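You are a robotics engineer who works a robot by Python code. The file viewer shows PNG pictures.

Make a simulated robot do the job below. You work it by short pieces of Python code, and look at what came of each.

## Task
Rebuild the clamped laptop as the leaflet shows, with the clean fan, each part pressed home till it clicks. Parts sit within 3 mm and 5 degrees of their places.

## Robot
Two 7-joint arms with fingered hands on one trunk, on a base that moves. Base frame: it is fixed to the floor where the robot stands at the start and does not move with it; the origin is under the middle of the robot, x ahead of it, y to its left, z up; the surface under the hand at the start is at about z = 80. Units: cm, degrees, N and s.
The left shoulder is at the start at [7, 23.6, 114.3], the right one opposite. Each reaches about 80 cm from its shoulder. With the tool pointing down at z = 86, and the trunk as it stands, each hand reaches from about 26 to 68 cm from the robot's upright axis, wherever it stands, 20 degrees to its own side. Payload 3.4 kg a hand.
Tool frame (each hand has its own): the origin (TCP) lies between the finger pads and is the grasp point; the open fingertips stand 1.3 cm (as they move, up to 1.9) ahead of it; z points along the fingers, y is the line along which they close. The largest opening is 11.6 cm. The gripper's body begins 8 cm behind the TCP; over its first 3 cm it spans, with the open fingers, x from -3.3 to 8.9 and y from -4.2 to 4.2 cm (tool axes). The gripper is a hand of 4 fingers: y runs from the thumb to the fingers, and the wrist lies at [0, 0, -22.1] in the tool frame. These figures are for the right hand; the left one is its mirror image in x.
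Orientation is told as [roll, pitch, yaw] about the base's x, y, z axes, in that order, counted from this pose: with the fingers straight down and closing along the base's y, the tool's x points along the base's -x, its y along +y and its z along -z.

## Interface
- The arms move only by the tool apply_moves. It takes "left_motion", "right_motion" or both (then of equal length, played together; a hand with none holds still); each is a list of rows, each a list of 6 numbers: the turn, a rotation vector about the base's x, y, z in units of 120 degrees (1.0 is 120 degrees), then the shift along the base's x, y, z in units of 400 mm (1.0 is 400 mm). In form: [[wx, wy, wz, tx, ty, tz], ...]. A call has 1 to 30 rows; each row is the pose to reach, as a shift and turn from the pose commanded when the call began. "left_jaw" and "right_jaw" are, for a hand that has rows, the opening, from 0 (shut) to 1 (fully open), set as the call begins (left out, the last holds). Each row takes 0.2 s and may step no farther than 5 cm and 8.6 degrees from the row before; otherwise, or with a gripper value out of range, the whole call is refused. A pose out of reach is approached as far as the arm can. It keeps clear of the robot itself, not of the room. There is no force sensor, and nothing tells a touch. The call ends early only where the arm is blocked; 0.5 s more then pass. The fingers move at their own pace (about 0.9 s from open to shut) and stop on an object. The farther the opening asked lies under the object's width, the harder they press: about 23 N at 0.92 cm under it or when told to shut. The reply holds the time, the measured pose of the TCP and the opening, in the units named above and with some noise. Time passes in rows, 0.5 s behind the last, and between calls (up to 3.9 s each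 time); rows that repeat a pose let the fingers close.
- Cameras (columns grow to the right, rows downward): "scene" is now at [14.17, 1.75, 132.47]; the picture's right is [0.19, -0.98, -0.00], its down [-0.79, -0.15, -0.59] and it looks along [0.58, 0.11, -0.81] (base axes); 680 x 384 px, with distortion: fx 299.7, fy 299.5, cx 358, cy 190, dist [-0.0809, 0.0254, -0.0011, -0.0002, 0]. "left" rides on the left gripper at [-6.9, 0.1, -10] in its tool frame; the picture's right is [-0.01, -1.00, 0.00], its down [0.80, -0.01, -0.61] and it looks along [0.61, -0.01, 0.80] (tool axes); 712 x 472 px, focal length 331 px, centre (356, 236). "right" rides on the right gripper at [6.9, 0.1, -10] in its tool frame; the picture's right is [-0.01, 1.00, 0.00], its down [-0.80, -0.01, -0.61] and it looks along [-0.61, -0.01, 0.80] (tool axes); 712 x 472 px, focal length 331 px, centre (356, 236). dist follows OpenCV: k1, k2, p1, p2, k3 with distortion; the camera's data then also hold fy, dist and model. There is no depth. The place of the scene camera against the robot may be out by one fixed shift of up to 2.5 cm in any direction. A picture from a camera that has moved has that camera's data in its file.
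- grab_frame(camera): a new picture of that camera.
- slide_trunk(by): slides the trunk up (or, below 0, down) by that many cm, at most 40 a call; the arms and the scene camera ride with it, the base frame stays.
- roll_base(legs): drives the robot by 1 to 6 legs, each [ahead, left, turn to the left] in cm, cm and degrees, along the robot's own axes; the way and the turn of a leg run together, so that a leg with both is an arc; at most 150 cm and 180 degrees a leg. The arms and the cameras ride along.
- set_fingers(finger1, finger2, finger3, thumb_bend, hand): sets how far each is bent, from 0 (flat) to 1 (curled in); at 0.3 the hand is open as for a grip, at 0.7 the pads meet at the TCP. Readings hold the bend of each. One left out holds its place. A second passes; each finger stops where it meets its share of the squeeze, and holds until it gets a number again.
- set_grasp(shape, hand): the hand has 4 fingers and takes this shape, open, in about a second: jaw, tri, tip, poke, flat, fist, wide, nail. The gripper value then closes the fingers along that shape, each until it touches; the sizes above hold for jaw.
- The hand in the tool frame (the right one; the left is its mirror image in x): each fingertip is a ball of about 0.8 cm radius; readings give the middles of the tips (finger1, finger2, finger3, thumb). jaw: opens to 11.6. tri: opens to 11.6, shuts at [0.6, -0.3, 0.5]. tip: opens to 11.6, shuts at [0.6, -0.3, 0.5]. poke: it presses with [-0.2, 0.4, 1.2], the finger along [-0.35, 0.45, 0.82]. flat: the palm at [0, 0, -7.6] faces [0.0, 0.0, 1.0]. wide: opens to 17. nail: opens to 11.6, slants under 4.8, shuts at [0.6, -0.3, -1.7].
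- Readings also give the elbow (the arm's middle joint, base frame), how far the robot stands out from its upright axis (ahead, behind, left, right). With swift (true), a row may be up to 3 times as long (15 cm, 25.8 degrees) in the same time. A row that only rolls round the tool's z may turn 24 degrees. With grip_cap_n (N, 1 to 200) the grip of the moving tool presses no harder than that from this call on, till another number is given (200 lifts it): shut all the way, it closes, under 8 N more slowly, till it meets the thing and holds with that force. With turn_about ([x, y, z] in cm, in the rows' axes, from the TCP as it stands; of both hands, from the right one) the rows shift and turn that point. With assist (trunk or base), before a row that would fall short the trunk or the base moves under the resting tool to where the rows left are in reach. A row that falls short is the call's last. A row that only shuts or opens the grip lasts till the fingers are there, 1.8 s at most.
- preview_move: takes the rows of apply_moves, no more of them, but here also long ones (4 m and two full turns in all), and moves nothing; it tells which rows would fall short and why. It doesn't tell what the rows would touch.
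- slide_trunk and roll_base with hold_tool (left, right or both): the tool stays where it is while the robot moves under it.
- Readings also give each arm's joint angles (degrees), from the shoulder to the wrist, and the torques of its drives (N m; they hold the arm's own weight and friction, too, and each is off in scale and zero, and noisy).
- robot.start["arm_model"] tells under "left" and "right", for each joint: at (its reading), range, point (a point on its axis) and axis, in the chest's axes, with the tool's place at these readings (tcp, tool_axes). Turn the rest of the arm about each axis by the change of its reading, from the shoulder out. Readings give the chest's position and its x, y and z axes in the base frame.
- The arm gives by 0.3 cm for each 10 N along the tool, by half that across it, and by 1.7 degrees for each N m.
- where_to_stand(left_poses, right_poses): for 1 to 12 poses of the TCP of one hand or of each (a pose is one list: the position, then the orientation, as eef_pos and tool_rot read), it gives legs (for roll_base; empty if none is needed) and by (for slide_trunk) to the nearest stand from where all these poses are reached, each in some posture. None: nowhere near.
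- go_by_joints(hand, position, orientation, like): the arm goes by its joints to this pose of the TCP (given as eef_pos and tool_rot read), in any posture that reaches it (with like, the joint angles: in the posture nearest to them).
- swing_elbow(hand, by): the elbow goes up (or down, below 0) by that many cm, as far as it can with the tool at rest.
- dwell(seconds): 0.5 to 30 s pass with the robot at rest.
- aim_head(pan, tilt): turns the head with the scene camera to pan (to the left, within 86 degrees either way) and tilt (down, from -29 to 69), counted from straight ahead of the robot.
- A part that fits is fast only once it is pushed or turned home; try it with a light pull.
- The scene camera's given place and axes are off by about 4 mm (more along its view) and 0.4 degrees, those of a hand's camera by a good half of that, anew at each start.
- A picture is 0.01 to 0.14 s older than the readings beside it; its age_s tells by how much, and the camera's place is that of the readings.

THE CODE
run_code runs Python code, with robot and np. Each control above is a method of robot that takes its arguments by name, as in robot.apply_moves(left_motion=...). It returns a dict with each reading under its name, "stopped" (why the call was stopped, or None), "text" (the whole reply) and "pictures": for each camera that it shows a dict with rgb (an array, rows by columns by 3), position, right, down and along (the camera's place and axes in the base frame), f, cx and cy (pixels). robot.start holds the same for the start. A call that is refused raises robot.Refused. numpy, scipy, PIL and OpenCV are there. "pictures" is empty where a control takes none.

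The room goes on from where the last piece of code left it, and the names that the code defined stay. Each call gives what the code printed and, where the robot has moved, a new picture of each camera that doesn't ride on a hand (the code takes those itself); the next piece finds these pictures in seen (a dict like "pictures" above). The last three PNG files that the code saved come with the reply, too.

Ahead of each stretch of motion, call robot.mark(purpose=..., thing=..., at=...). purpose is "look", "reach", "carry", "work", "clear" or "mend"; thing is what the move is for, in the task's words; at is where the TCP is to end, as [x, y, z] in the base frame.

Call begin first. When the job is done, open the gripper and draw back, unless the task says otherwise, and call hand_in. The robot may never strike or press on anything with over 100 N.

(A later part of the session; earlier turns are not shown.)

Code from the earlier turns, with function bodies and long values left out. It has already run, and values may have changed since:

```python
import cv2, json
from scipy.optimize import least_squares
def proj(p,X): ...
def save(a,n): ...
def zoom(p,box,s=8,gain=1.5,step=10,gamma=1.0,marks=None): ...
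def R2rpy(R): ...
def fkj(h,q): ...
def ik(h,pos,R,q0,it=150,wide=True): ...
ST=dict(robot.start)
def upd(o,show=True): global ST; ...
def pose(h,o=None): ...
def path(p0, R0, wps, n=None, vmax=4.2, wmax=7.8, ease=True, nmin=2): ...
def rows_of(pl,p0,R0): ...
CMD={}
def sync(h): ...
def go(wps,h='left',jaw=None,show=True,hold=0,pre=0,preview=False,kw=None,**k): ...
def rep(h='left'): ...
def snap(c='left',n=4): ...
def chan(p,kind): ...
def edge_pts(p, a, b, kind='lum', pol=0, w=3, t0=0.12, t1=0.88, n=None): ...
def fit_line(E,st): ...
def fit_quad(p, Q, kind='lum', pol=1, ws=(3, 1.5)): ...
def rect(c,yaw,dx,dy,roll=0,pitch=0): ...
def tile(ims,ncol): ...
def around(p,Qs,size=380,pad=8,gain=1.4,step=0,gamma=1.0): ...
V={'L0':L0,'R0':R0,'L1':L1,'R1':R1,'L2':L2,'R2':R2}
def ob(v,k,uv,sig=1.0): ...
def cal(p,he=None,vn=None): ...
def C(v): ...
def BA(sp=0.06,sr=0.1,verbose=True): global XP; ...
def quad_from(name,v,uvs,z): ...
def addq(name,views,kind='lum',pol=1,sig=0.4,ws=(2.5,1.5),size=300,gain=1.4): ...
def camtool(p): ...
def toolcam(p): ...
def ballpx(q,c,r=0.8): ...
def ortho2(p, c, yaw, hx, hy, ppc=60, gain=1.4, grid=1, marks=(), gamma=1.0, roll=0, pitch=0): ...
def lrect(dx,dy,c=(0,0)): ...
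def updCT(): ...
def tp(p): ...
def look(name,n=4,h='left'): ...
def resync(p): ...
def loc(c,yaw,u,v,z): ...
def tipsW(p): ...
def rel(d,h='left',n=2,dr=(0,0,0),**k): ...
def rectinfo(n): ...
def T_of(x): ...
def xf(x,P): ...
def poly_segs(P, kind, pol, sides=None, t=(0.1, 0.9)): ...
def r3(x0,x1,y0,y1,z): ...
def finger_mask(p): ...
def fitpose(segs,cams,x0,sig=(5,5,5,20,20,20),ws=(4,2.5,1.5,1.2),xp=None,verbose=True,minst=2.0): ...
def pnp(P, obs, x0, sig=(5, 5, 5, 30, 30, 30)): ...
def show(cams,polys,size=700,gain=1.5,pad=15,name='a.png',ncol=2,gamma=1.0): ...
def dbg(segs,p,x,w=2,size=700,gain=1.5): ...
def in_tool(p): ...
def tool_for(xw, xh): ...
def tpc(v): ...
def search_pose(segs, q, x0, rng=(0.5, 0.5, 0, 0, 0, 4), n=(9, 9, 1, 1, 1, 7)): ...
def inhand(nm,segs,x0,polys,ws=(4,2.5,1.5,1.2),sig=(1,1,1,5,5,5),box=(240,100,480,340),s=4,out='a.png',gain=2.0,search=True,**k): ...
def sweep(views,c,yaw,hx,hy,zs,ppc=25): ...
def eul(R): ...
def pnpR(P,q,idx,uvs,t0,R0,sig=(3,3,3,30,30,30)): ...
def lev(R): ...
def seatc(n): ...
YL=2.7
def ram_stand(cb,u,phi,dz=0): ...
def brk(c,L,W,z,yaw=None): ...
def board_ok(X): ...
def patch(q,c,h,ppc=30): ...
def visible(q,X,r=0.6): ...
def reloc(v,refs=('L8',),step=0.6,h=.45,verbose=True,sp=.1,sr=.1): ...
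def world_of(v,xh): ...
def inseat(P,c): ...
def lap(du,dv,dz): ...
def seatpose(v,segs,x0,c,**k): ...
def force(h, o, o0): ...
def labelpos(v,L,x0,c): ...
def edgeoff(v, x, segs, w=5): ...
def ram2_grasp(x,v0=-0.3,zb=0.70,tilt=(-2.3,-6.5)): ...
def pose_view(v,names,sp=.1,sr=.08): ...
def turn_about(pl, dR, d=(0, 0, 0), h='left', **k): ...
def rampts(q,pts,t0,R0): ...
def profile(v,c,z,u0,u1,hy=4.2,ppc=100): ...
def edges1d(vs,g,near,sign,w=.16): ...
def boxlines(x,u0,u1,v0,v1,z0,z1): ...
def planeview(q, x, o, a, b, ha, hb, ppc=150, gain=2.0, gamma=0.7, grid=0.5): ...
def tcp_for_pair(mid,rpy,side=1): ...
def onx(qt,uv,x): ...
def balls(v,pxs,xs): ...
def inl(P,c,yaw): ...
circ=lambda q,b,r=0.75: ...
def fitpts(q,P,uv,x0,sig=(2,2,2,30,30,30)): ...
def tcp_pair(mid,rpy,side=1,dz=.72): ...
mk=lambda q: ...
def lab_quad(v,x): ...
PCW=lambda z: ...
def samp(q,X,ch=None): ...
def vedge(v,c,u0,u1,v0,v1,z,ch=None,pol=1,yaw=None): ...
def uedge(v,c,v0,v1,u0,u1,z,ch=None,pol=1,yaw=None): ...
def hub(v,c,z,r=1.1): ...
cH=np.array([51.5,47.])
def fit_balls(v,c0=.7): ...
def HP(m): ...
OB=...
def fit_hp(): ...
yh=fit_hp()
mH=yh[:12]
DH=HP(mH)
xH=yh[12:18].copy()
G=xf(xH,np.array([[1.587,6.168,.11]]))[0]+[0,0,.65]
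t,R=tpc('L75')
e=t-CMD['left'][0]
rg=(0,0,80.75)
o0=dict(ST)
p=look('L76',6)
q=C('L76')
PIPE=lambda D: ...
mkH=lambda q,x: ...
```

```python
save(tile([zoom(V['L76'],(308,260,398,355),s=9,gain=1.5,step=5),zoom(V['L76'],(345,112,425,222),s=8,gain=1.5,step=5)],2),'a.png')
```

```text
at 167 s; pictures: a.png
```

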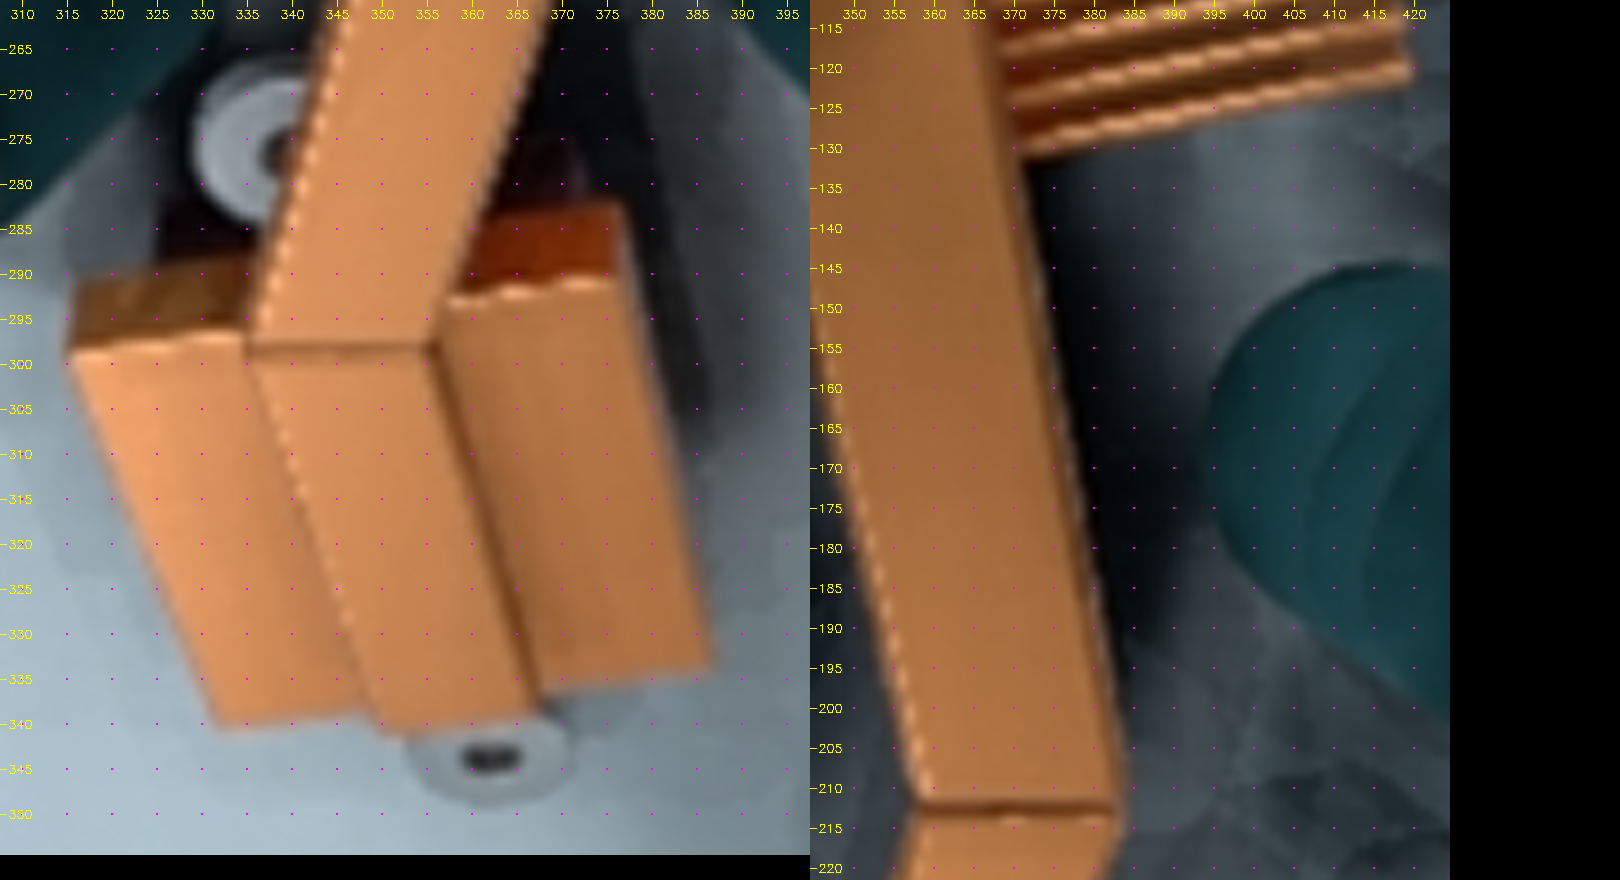

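```python
OB['L76']=dict(FL=(377,290.2),FLb=(376.7,282),FR=(387.3,334),NR=(331.8,341),NL=(314.8,298.5),NLb=(315.8,290.8),pn=(349.8,341.5),pf=(367.7,339.5),k0n=(335,298.3),k0f=(356.2,298.2),k1n=(357.8,212.6),k1f=(383.7,212.6),eR=(362,343.8),eL=(340.3,276.4),fin=(420,121.7))
yh=fit_hp(); mH=yh[:12]; DH=HP(mH)
i=list(OB).index('L76'); xH6=yh[12:18].copy(); xH6[:3]-=yh[18+3*i:21+3*i]
t,R=tpc('L76'); Rl=lev(R); B=t+np.array([[1.9,1.8,-.63],[-1.9,1.8,-.71],[-1.9,-1.8,-.71],[1.9,-1.8,-.63]])@Rl.T
Rs,ts=T_of(xH6); print(((B-ts)@Rs).round(2),'tcp',((t-ts)@Rs).round(2),'pipe top',mH[4])
Rh=Rl.T@Rs; xhH=np.r_[Rl.T@(ts-t),eul(Rh)]; print(xhH.round(2))
```

```text
m [ 1.488  1.663  0.53   0.461  0.219  1.978  6.081  2.62   0.244  4.108  9.037 -0.056] 
sd [0.006 0.007 0.016 0.004 0.012 0.016 0.025 0.01  0.017 0.026 0.037 0.049] 
x [53.1   2.86 81.46 -0.03 -0.59  2.67] [0.04 0.05 0.06 0.17 0.25 0.09] 
off [-0.04 -0.02  0.   -0.06  0.07  0.11 -0.03  0.03 -0.14  0.11 -0.05  0.04  0.02 -0.02 -0.01] rms 1.15
[[ 0.24  8.33  0.2 ]
 [-0.55  4.62  0.12]
 [ 2.97  3.87  0.09]
 [ 3.76  7.58  0.17]] tcp [1.61 6.1  0.81] pipe top 0.21911163825375224
[ -6.3    0.3   -0.82  -0.1   -0.56 -77.97]
at 167 s; pictures: none, as the robot has not moved
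```

```python
p0,R0=CMD['left']; r=R2rpy(R0)+[0,0.5,0]
o=go([(p0+lap(-.02,.06,-.06),r)],n=1,hold=2,jaw=0,kw=dict(grip_cap_n=10))
look('L77',4)
robot.mark(purpose='carry',thing='heat pipe',at=[51.7,50.6,83.5])
o=rel((0,0,0.7),n=3,hold=1)
look('L78',4)
qi=lambda v:in_tool(V[v])
save(tile([zoom(V[v],(290,20,440,360),s=4,gain=1.4,step=10,marks=mkH(qi(v),xhH)) for v in ('L77','L78')],2),'a.png')
```

```text
t 168.1 stop None | pos [54.31, 9.19, 82.2] [0.1, 0.6, 80.5] err [-0.11 -0.08  0.05] w 0.72 
   q [98.4, 42.4, -116.9, 107.1, -89.9, 67.3, 53.7] tau [10.01, -0.09, 6.53, 1.28, 0.12, -0.11, -0.23] 
   bend [0.68, 0.68, 0.68, 0.68] tips [[-1.93, 1.09, 0.37], [1.86, 1.11, 0.48], [1.89, -1.12, 0.46], [-1.89, -1.09, 0.42]]
L77 cam-derived tcp [54.34  9.16 82.21] [-0.07  0.58 80.56] cmd [54.42  9.27 82.15] [ 0.    0.5  80.75]
t 169.2 stop None | pos [54.23, 9.15, 82.92] [0.0, 0.6, 80.5] err [-0.19 -0.12  0.07] w 0.75 
   q [99.1, 42.8, -116.5, 107.7, -89.4, 68.0, 53.7] tau [10.6, 0.43, 6.71, 1.57, 0.22, -0.05, -0.29] 
   bend [0.68, 0.69, 0.68, 0.67] tips [[-1.93, 1.09, 0.37], [1.86, 1.11, 0.48], [1.89, -1.12, 0.46], [-1.9, -1.01, 0.45]]
L78 cam-derived tcp [54.32  9.2  82.85] [-0.07  0.57 80.56] cmd [54.42  9.27 82.85] [ 0.    0.5  80.75]
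at 169 s; pictures: scene, a.png
```

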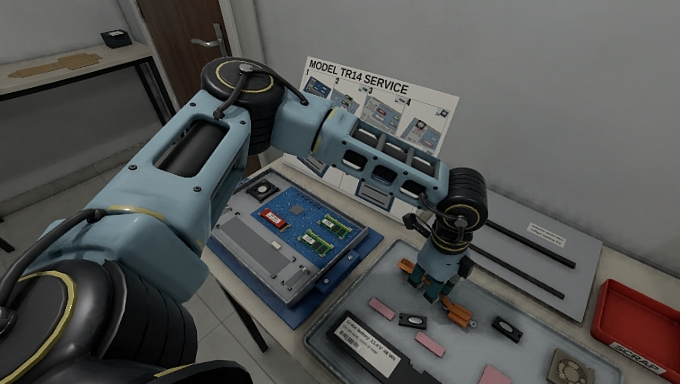

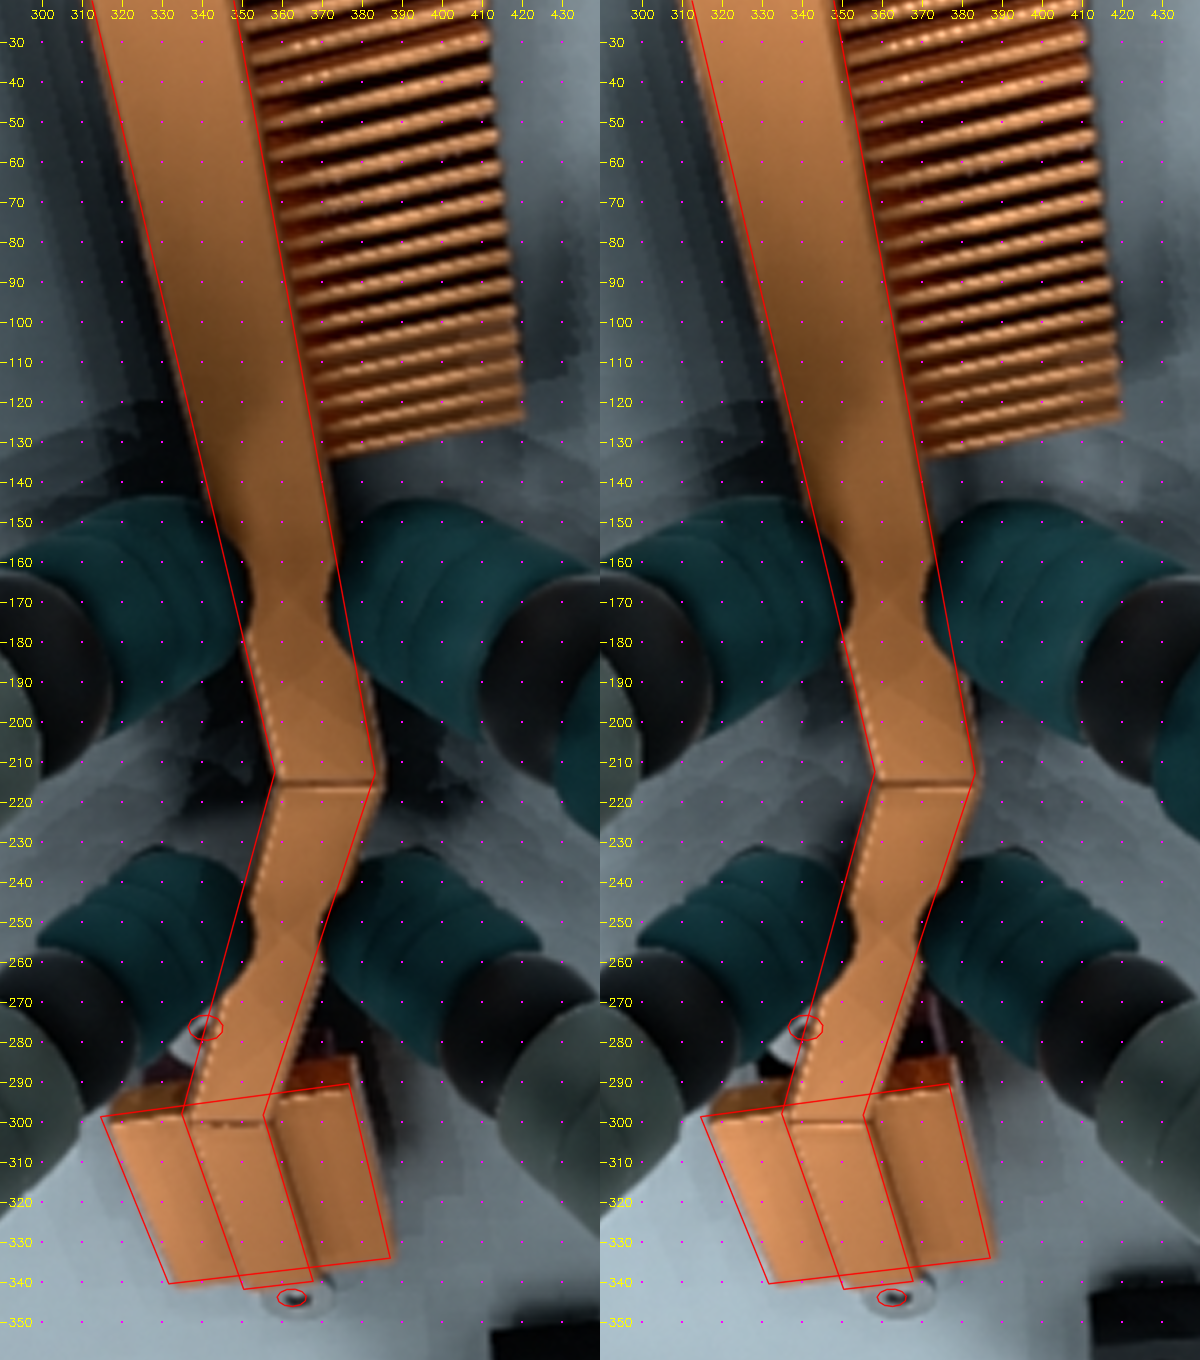

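```python
def track(va,vb,pts,h=7):
    a=V[va]['rgb'].astype(np.float32); b=V[vb]['rgb'].astype(np.float32); f=lambda im:im[...,0]-.3*im[...,2]
    a=f(a); b=f(b); out=[]
    for u,w in pts:
        T=cv2.getRectSubPix(a,(2*h+1,2*h+1),(float(u),float(w))); T=cv2.resize(T,None,fx=4,fy=4,interpolation=cv2.INTER_CUBIC)
        S=cv2.getRectSubPix(b,(2*h+11,2*h+11),(float(u),float(w))); S=cv2.resize(S,None,fx=4,fy=4,interpolation=cv2.INTER_CUBIC)
        r=cv2.matchTemplate(S,T,cv2.TM_CCOEFF_NORMED); i,j=np.unravel_index(r.argmax(),r.shape); out.append((j/4-5,i/4-5,r.max()))
    return np.array(out)
names=['FL','FR','NR','NL','k0n','k0f','k1n','k1f','fin']
def hp_inhand(v,x0):
    pts=np.array([OB['L76'][n] for n in names]); d=track('L76',v,pts); print(d.round(2).tolist()); ok=d[:,2]>.8
    return fitpts(in_tool(V[v]),np.array([DH[n] for n in names])[ok],(pts+d[:,:2])[ok],x0,sig=(1,1,1,5,5,5))
x77=hp_inhand('L77',xhH); x78=hp_inhand('L78',xhH)
seatH=loc(cH,YL,-1.145,-2.85,82.78)
Tp,rpp=tool_for(np.r_[seatH,0,0,YL],x78); print(Tp.round(2),rpp.round(2))
p0,R0=CMD['left']; r0=R2rpy(R0); H=Tp+[0.05,.1,1.05]
wps=[(p0+[0,1.5,2.6],r0),((53.5,22,86.8),r0),(H+[0,-8,2.0],rpp),(H+[0,-.8,1.0],rpp),(H,rpp)]
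robot.mark(purpose='carry',thing='heat pipe',at=[float(v) for v in Tp])
o=go(wps,vmax=3.2)
p=look('L79',6); reloc('L79',refs=('L21','L28','L59','L64','L74'))
x79=hp_inhand('L79',x78)
save(zoom(p,(0,0,712,472),s=2,gain=1.3,step=0),'a.png')
```

```text
[[2.0, 2.0, 0.99], [1.75, 0.75, 1.0], [2.0, 1.0, 1.0], [1.75, 2.25, 0.91], [1.75, 2.0, 0.99], [1.75, 1.75, 0.97], [1.0, 2.75, 0.99], [1.5, 2.25, 0.99], [1.0, 2.75, 0.98]]
[ -6.37   0.19  -0.78   0.45  -0.18 -77.48] rms 0.48
[[2.25, 2.25, 0.98], [2.0, 0.5, 1.0], [2.0, 0.5, 1.0], [2.0, 2.0, 0.89], [1.75, 1.5, 0.97], [1.5, 1.5, 0.95], [1.0, 3.0, 1.0], [0.5, 2.5, 0.99], [0.25, 3.0, 0.99]]
[ -6.38   0.19  -0.8    0.5   -0.72 -77.3 ] rms 0.44
[51.79 50.35 83.51] [ 0.6   0.64 80.  ]
t 173.6 stop None | pos [51.68, 50.4, 84.5] [0.5, 0.7, 80.1] err [-0.16 -0.05 -0.06] w 0.75 
   q [99.1, 83.1, -113.8, 75.8, -84.7, 76.5, -18.2] tau [6.32, -0.94, 6.6, 1.22, 0.09, -0.12, -0.23] 
   bend [0.68, 0.68, 0.69, 0.67] tips [[-1.93, 1.09, 0.37], [1.86, 1.11, 0.48], [1.89, -1.12, 0.46], [-1.9, -1.01, 0.45]]
L79 cam-derived tcp [51.78 50.31 84.55] [ 0.43  0.7  80.12] cmd [51.84 50.45 84.56] [ 0.6   0.64 80.  ]
reloc L79 358 [ 0.077  0.075 -0.057 -0.022  0.033 -0.012] sd [0.012 0.008 0.016 0.034 0.036 0.021] med px 0.09
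[[2.5, 5.0, 0.92], [1.75, 1.0, 0.97], [1.25, 1.0, 0.95], [1.0, 1.25, 0.98], [1.25, 1.25, 0.97], [1.25, 1.75, 0.95], [0.75, 3.25, 0.99], [1.25, 3.0, 0.99], [1.25, 3.0, 0.97]]
[ -6.31   0.21  -0.72   0.4   -2.21 -77.49] rms 1.09
at 174 s; pictures: scene, a.png
```

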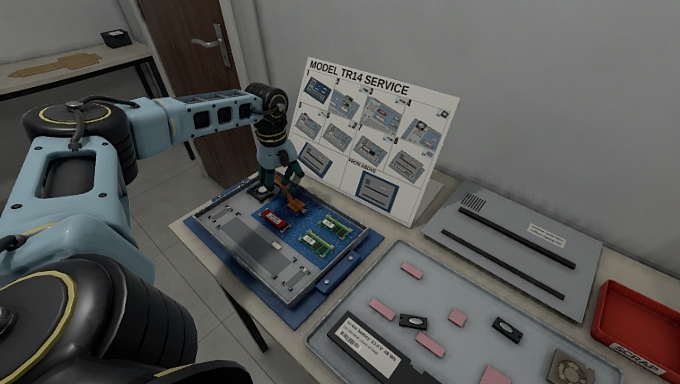

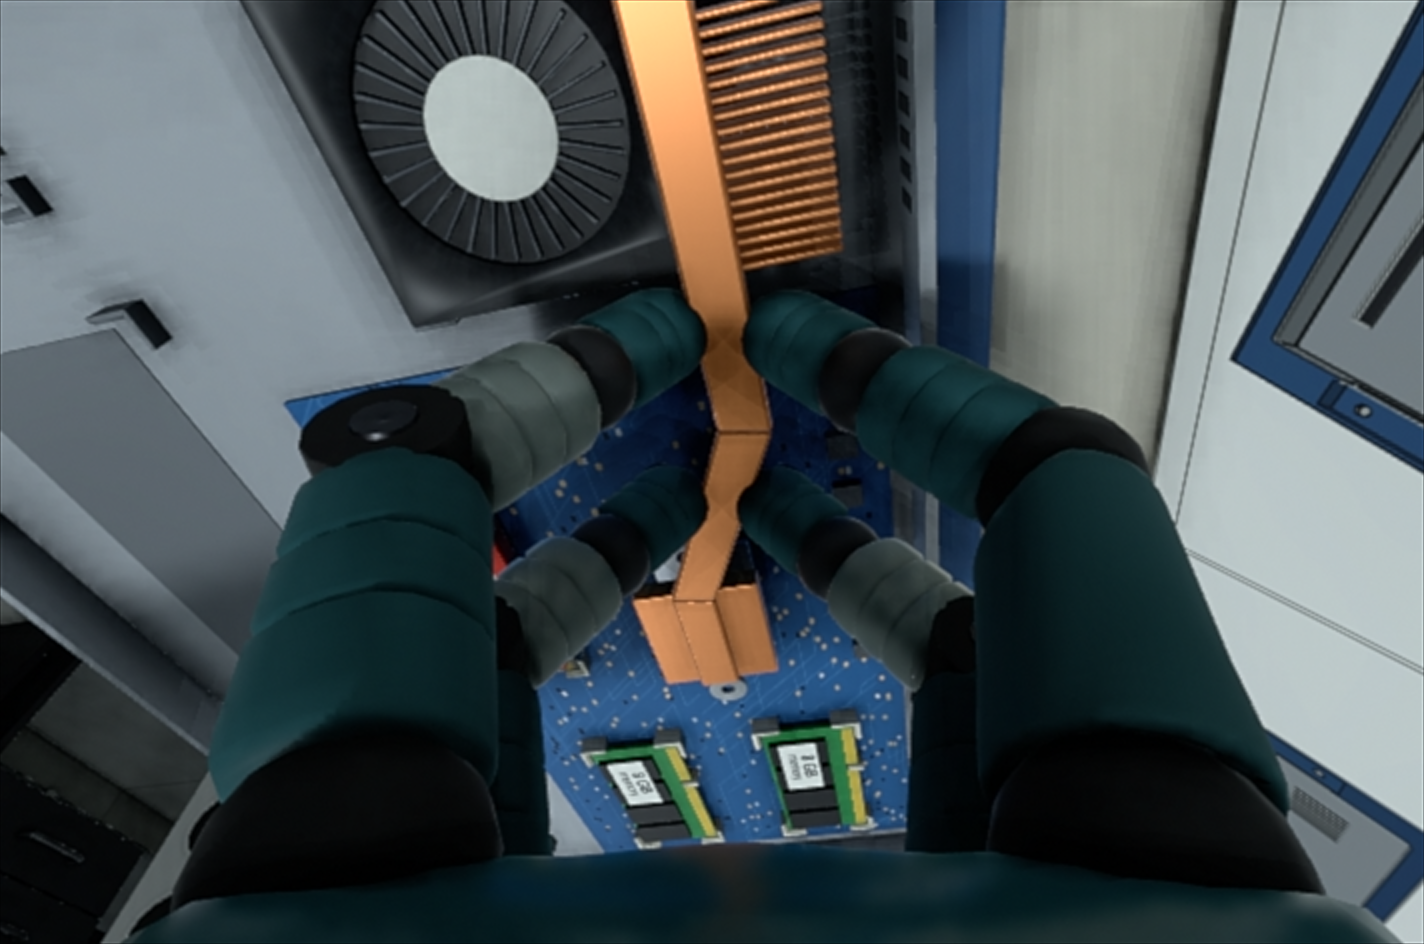

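```python
pts=np.array([OB['L76'][n] for n in names]); d=track('L76','L79',pts); ok=np.array([n!='FL' for n in names])
x79=fitpts(in_tool(V['L79']),np.array([DH[n] for n in names])[ok],(pts+d[:,:2])[ok],x78,sig=(1,1,1,1,1,5))
w=world_of('L79',x79); print(w.round(2))
print('ears rel. seat',inl(xf(w,np.array([DH['eL'],DH['eR']])),seatH,YL).round(2))
q=C('L79')
pins=[np.array([loc(seatH,YL,0,s*2.61,z) for z in (81.88,82.7)]) for s in (1,-1)]
save(tile([zoom(V['L79'],(305,255,400,360),s=9,gain=1.7,step=5,gamma=.85),zoom(V['L79'],(305,255,400,360),s=9,gain=1.7,step=5,gamma=.85,marks=mkH(q,w)+[proj(q,P) for P in pins])],2),'a.png')
```

```text
[ -6.35   0.22  -0.77   0.55  -1.01 -77.62] rms 0.59
[50.54 44.16 83.81 -0.07 -0.4   2.49]
ears rel. seat [[ 0.06  2.68 83.56]
 [ 0.04 -2.56 83.57]]
at 174 s; pictures: a.png
```

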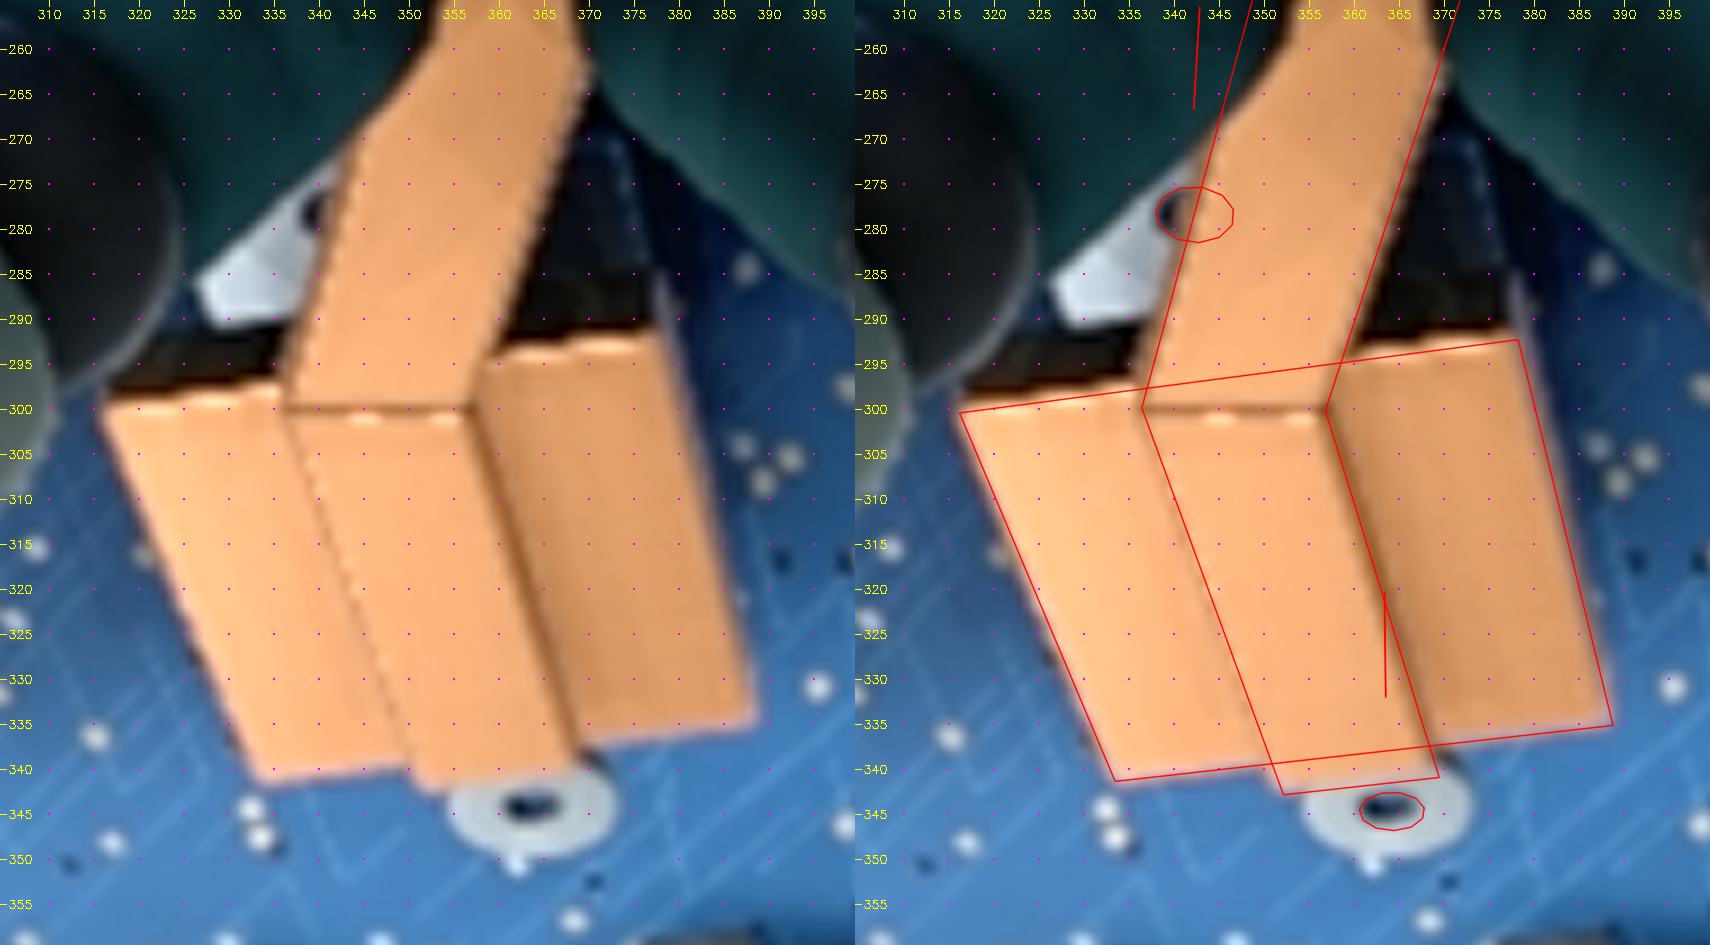

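```python
p0,R0=CMD['left']; r=R2rpy(R0)+[0,0,0.15]
d=lap(-0.05,-0.07,0)
o0=dict(ST)
o=go([(p0+d+[0,0,-.3],r),(p0+d+[0,0,-.85],r)],n=5)
print(force('left',ST,o0))
p=look('L80',6); reloc('L80',refs=('L21','L28','L64','L74','L79'))
d_=track('L76','L80',pts); print(d_.round(2).tolist())
x80=fitpts(in_tool(V['L80']),np.array([DH[n] for n in names])[ok],(pts+d_[:,:2])[ok],x79,sig=(1,1,1,2,2,5))
w=world_of('L80',x80); print(w.round(2)); print('ears rel. seat',inl(xf(w,np.array([DH['eL'],DH['eR']])),seatH,YL).round(2))
q=C('L80')
save(tile([zoom(V['L80'],(305,255,400,360),s=9,gain=1.7,step=5,gamma=.85),zoom(V['L80'],(305,255,400,360),s=9,gain=1.7,step=5,gamma=.85,marks=mkH(q,w)+[proj(q,P) for P in pins])],2),'a.png')
```

```text
t 175.0 stop None | pos [51.73, 50.32, 83.56] [0.6, 0.7, 80.1] err [-0.07 -0.06 -0.15] w 0.74 
   q [98.0, 82.7, -114.2, 75.7, -84.3, 75.1, -18.0] tau [5.55, -1.52, 6.48, 0.76, 0.26, -0.2, -0.24] 
   bend [0.68, 0.68, 0.69, 0.67] tips [[-1.93, 1.09, 0.37], [1.86, 1.11, 0.48], [1.84, -0.96, 0.36], [-1.76, -1.09, 0.46]]
[-0.7 -0.1  1.5]
L80 cam-derived tcp [51.89 50.16 83.67] [ 0.48  0.7  80.13] cmd [51.8  50.38 83.71] [ 0.6   0.64 80.15]
reloc L80 448 [-0.04   0.037 -0.025 -0.031  0.031 -0.041] sd [0.011 0.007 0.014 0.03  0.031 0.021] med px 0.08
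[[1.75, 5.0, 0.9], [0.75, 1.75, 0.98], [0.25, 2.75, 0.99], [0.25, 2.0, 0.98], [0.75, 1.75, 0.96], [0.75, 2.5, 0.91], [1.0, 3.0, 1.0], [1.75, 3.0, 0.99], [1.75, 3.25, 0.98]]
[ -6.37   0.25  -0.73  -0.03  -0.31 -78.07] rms 0.72
[50.48 43.96 83.   -0.65  0.33  2.02]
ears rel. seat [[ 0.01  2.47 82.73]
 [-0.05 -2.76 82.79]]
at 175 s; pictures: scene, a.png
```

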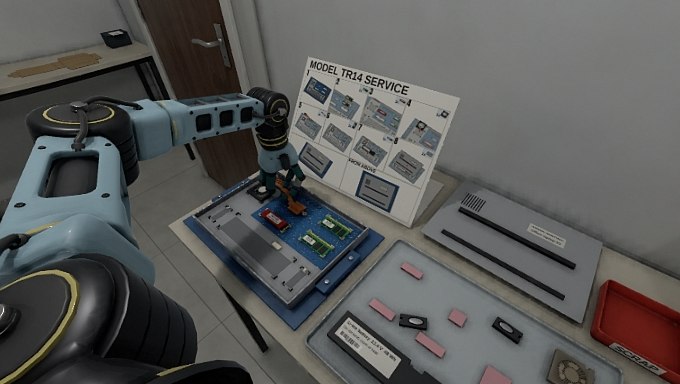

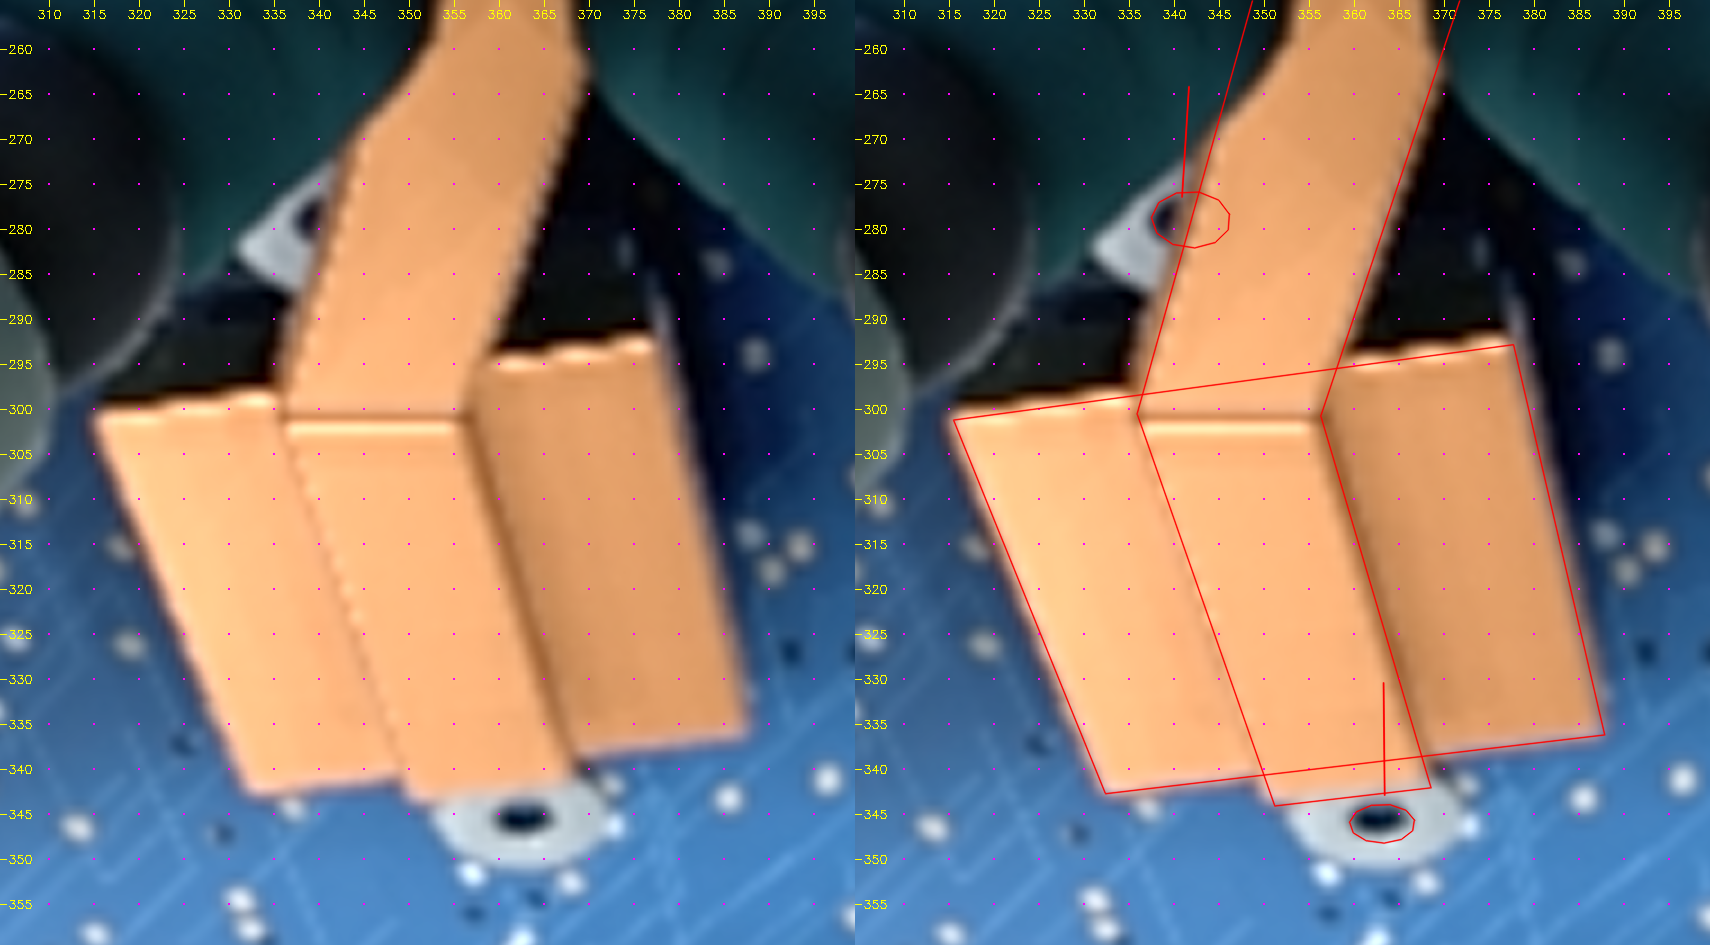

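```python
p0,R0=CMD['left']; r=R2rpy(R0)+[0,0,0.2]
d=lap(0.02,0.14,0)
o=go([(p0+d,r),(p0+d+[0,0,-.2],r)],n=4)
print(force('left',ST,o0))
p=look('L81',6); reloc('L81',refs=('L21','L64','L74','L79','L80'))
d_=track('L76','L81',pts); print(d_.round(2).tolist())
x81=fitpts(in_tool(V['L81']),np.array([DH[n] for n in names])[ok],(pts+d_[:,:2])[ok],x79,sig=(1,1,1,2,2,5))
w=world_of('L81',x81); print(w.round(2)); print('ears rel. seat',inl(xf(w,np.array([DH['eL'],DH['eR']])),seatH,YL).round(2))
q=C('L81')
save(tile([zoom(V['L81'],(305,255,400,360),s=9,gain=1.7,step=5,gamma=.85),zoom(V['L81'],(305,255,400,360),s=9,gain=1.7,step=5,gamma=.85,marks=mkH(q,w)+[proj(q,P) for P in pins])],2),'a.png')
```

```text
t 176.0 stop None | pos [51.67, 50.33, 83.68] [0.5, 0.7, 80.2] err [-0.14 -0.19  0.17] w 0.74 
   q [97.8, 82.6, -114.1, 75.5, -84.3, 75.0, -18.1] tau [4.81, -1.07, 5.57, 1.11, -0.08, -0.29, -0.24] 
   bend [0.68, 0.68, 0.69, 0.67] tips [[-1.93, 1.09, 0.37], [1.86, 1.11, 0.48], [1.84, -0.96, 0.36], [-1.76, -1.09, 0.46]]
[-0.9 -0.7  4.4]
L81 cam-derived tcp [51.88 50.22 83.65] [ 0.47  0.66 80.17] cmd [51.81 50.52 83.51] [ 0.6   0.64 80.35]
reloc L81 559 [-0.047  0.028 -0.033 -0.023  0.022 -0.036] sd [0.009 0.006 0.012 0.026 0.028 0.017] med px 0.08
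[[1.75, 5.0, 0.9], [0.75, 1.75, 0.99], [0.0, 1.75, 0.98], [0.25, 1.75, 0.98], [0.5, 1.75, 0.98], [0.75, 2.25, 0.94], [1.25, 3.0, 1.0], [1.75, 3.0, 0.99], [2.0, 3.5, 0.98]]
[ -6.37   0.26  -0.75   0.12  -0.64 -78.13] rms 0.59
[50.48 44.01 82.95 -0.46 -0.02  2.01]
ears rel. seat [[ 0.01  2.53 82.68]
 [-0.05 -2.71 82.73]]
at 176 s; pictures: scene, a.png
```

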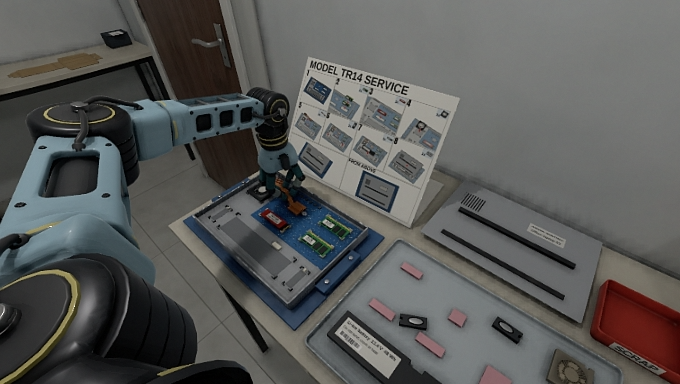

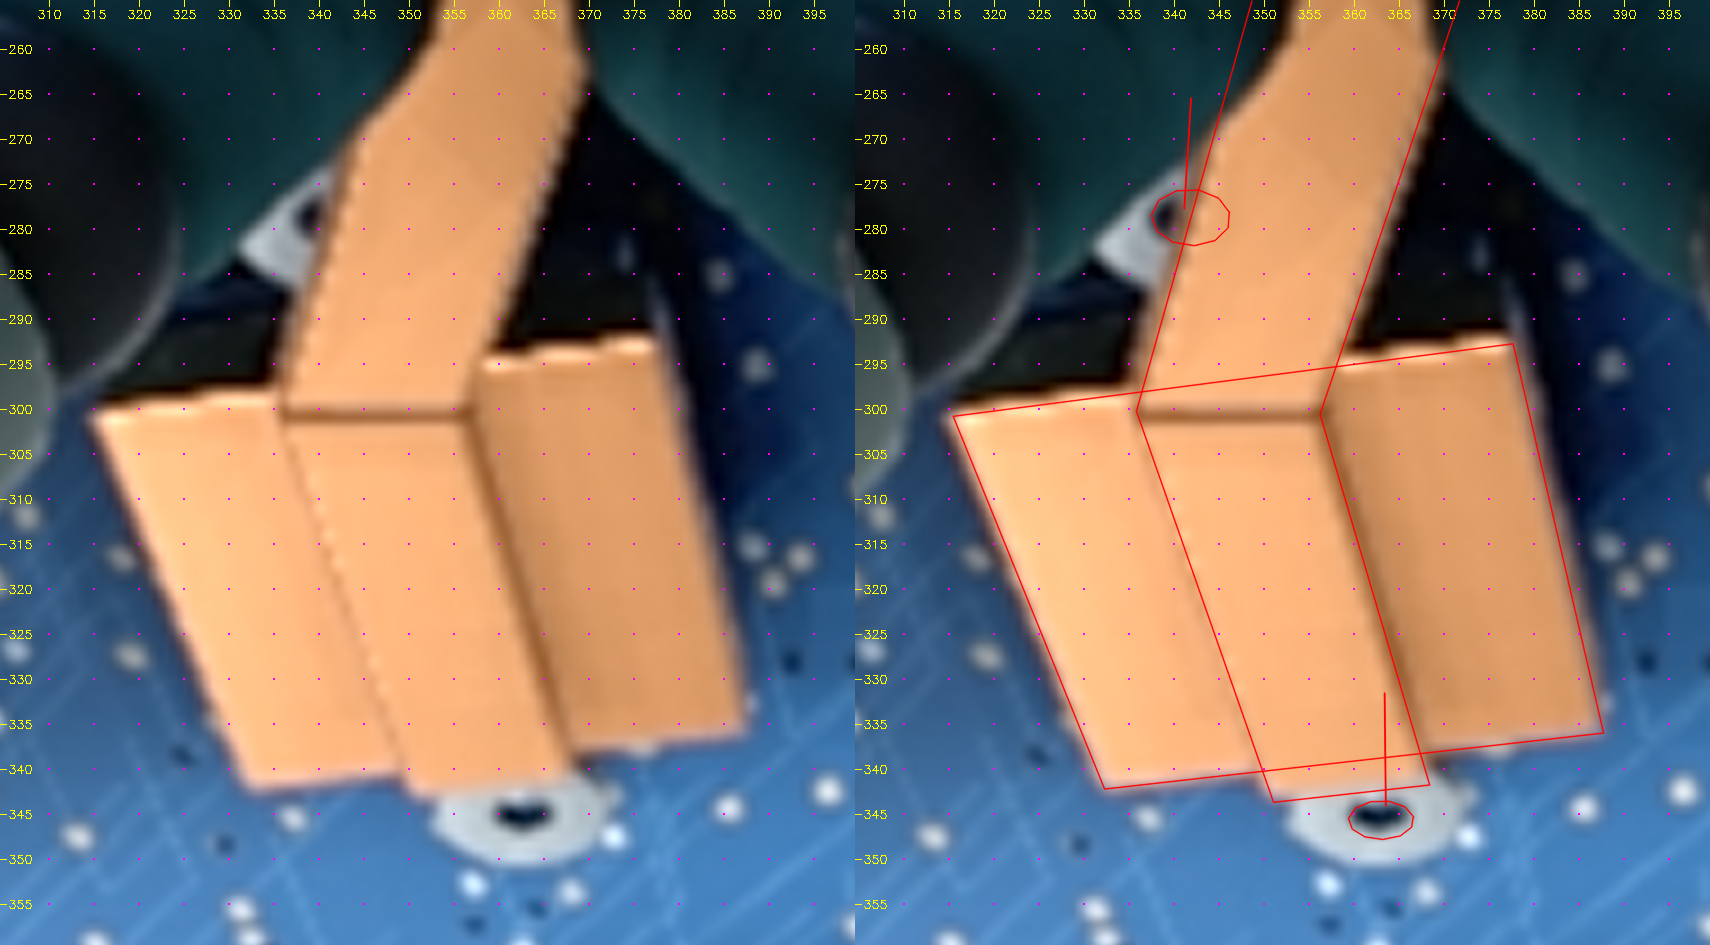

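```python
p0,R0=CMD['left']; r=R2rpy(R0)
robot.mark(purpose='clear',thing='heat pipe',at=[float(v) for v in p0+[0,-1.5,1.9]])
o=go([(p0+[0,-.05,.1],r)],n=1,hold=1,jaw=1.6/11.6,show=False)
o=go([(p0+[0,-.15,1.2],r),(p0+[-.25,-1.5,2.1],(0,0,83))],n=3)
p=look('L82',6); reloc('L82',refs=('L21','L64','L74','L79','L80'))
q=C('L82'); wH=np.r_[seatH[:2],82.95,0,0,YL]
save(tile([zoom(p,(280,10,440,340),s=4.5,gain=1.5,step=10,gamma=.85),zoom(p,(280,10,440,340),s=4.5,gain=1.5,step=10,gamma=.85,marks=mkH(q,wH))],2),'a.png')
```

```text
t 178.2 stop None | pos [51.6, 49.12, 85.63] [0.0, 0.3, 82.8] err [0.04 0.1  0.02] w 1.63 
   q [99.9, 85.1, -112.0, 80.9, -87.1, 78.2, -12.0] tau [5.98, -1.47, 6.75, 1.36, 0.21, -0.11, -0.19] 
   bend [0.65, 0.65, 0.65, 0.64] tips [[-1.9, 1.55, 0.49], [1.91, 1.57, 0.4], [1.87, -1.48, 0.37], [-1.79, -1.62, 0.41]]
L82 cam-derived tcp [51.75 49.03 85.6 ] [ 0.01  0.19 82.78] cmd [51.56 49.02 85.61] [ 0.  0. 83.]
reloc L82 463 [-0.079 -0.008 -0.014 -0.003  0.01  -0.042] sd [0.013 0.008 0.017 0.035 0.037 0.022] med px 0.09
at 178 s; pictures: scene, a.png
```

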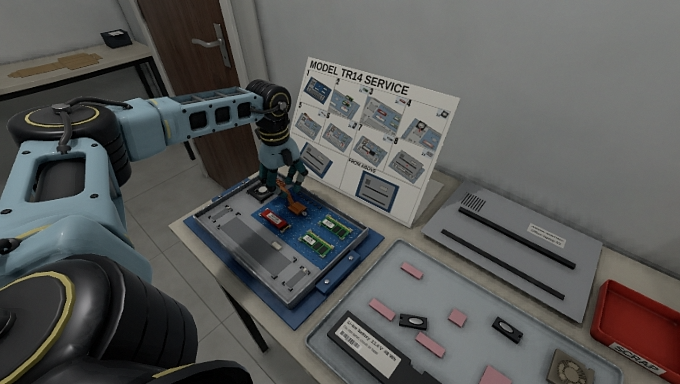

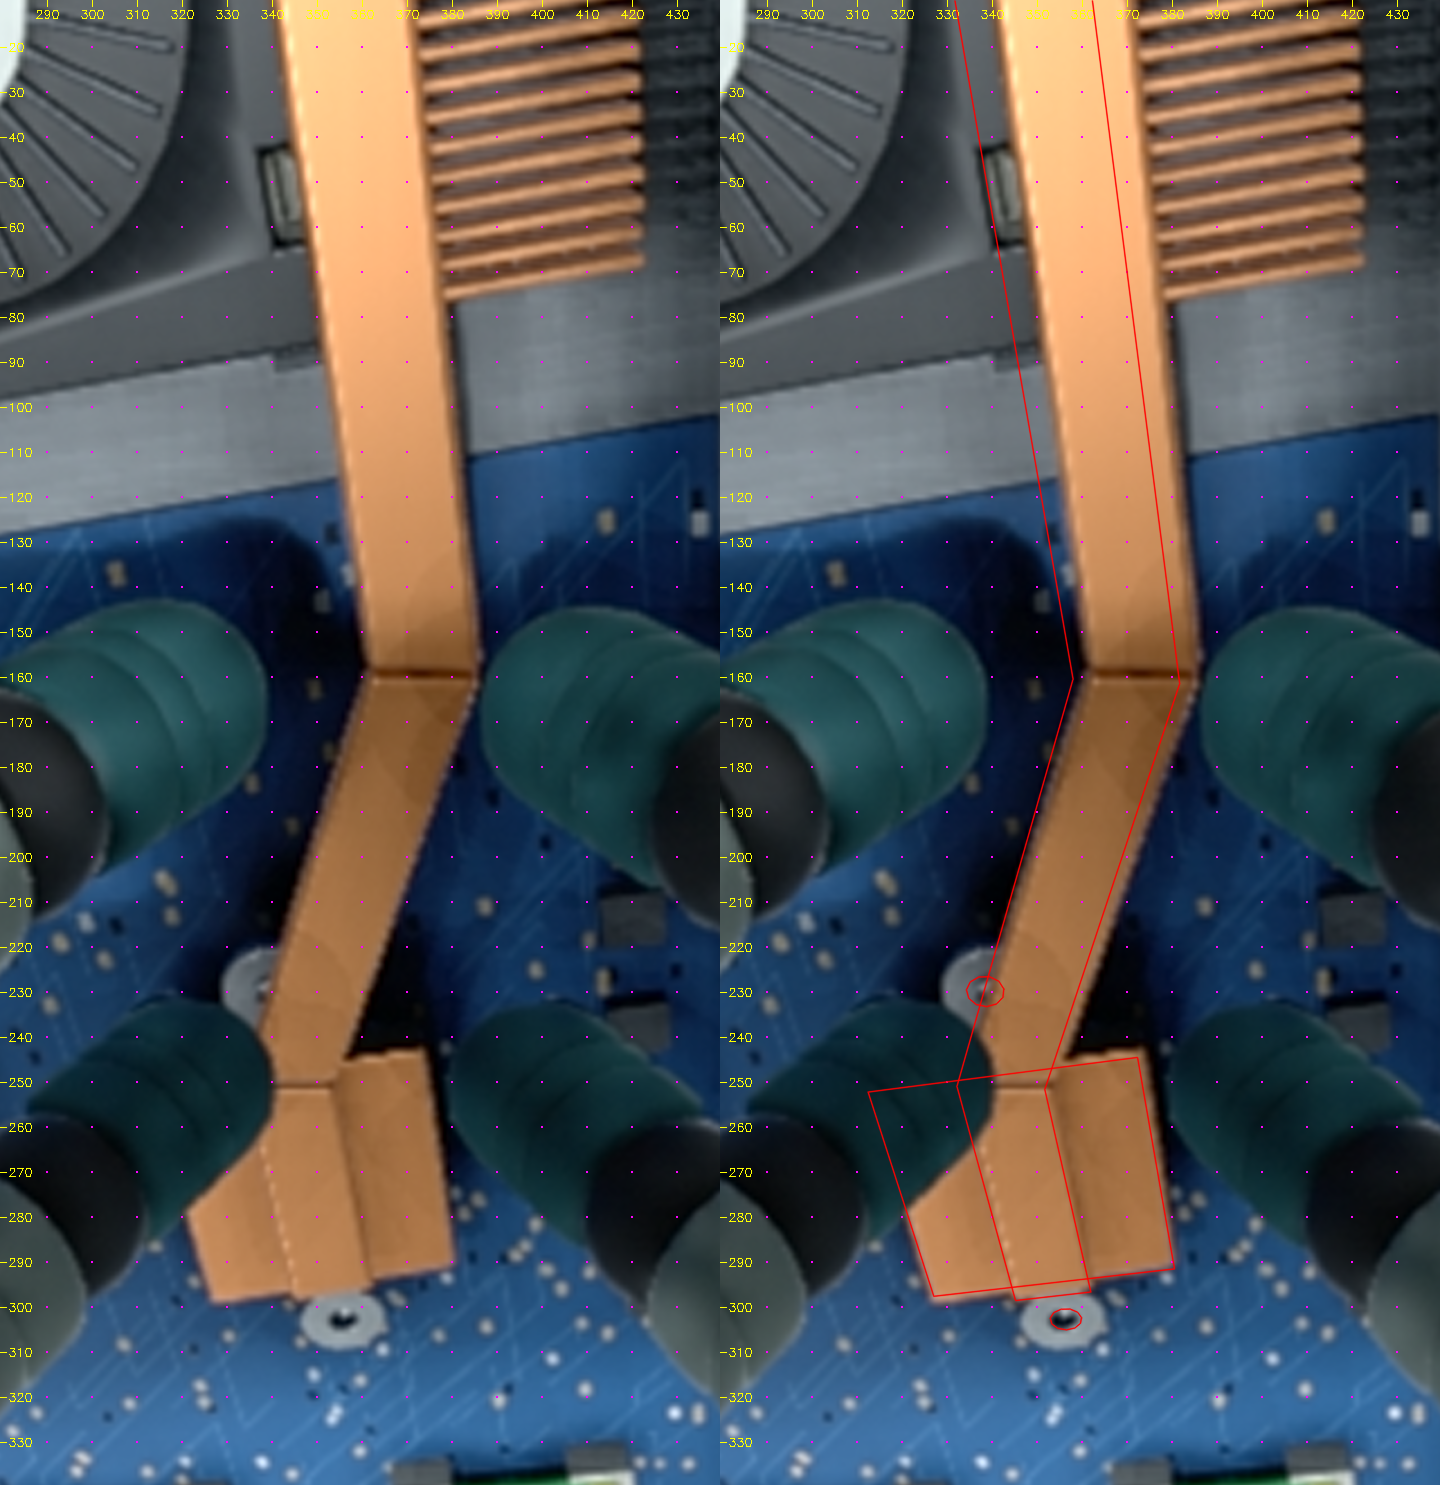

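```python
ob82=dict(FL=(374.3,242.3),FR=(380.7,291),NR=(326.5,299.2),pn=(345,298.7),pf=(362.3,295.5),k0f=(353.7,250.7),k1n=(361.3,159.3),k1f=(386.3,159.7),eR=(355.7,302.8),eL=(339,229.5),fin=(423.2,69))
w82=fitpts(C('L82'),[DH[n] for n in ob82],list(ob82.values()),wH,sig=(1,1,1,10,10,10))
print(inl(xf(w82,np.array([DH['eR'],DH['eL'],[0,0,0],DH['k1n'],DH['fin'],DH['fin']+[0,5.3,0]])),seatH,YL).round(2))
q=C('L82')
save(zoom(V['L82'],(280,10,440,340),s=4.5,gain=1.5,step=10,gamma=.85,marks=mkH(q,w82)),'a.png')
p=snap('scene',6); V['S82']=p
save(zoom(p,(240,160,330,235),s=14,gain=1.5,step=0),'b.png')
```

```text
[50.52 44.09 82.93 -0.2   4.47  1.52] rms 0.73
[[-0.04 -2.63 82.7 ]
 [ 0.06  2.61 82.68]
 [ 0.03 -0.01 82.93]
 [ 1.69  6.14 83.01]
 [ 4.3   8.94 82.53]
 [ 4.41 14.24 82.51]]
at 178 s; pictures: a.png, b.png
```

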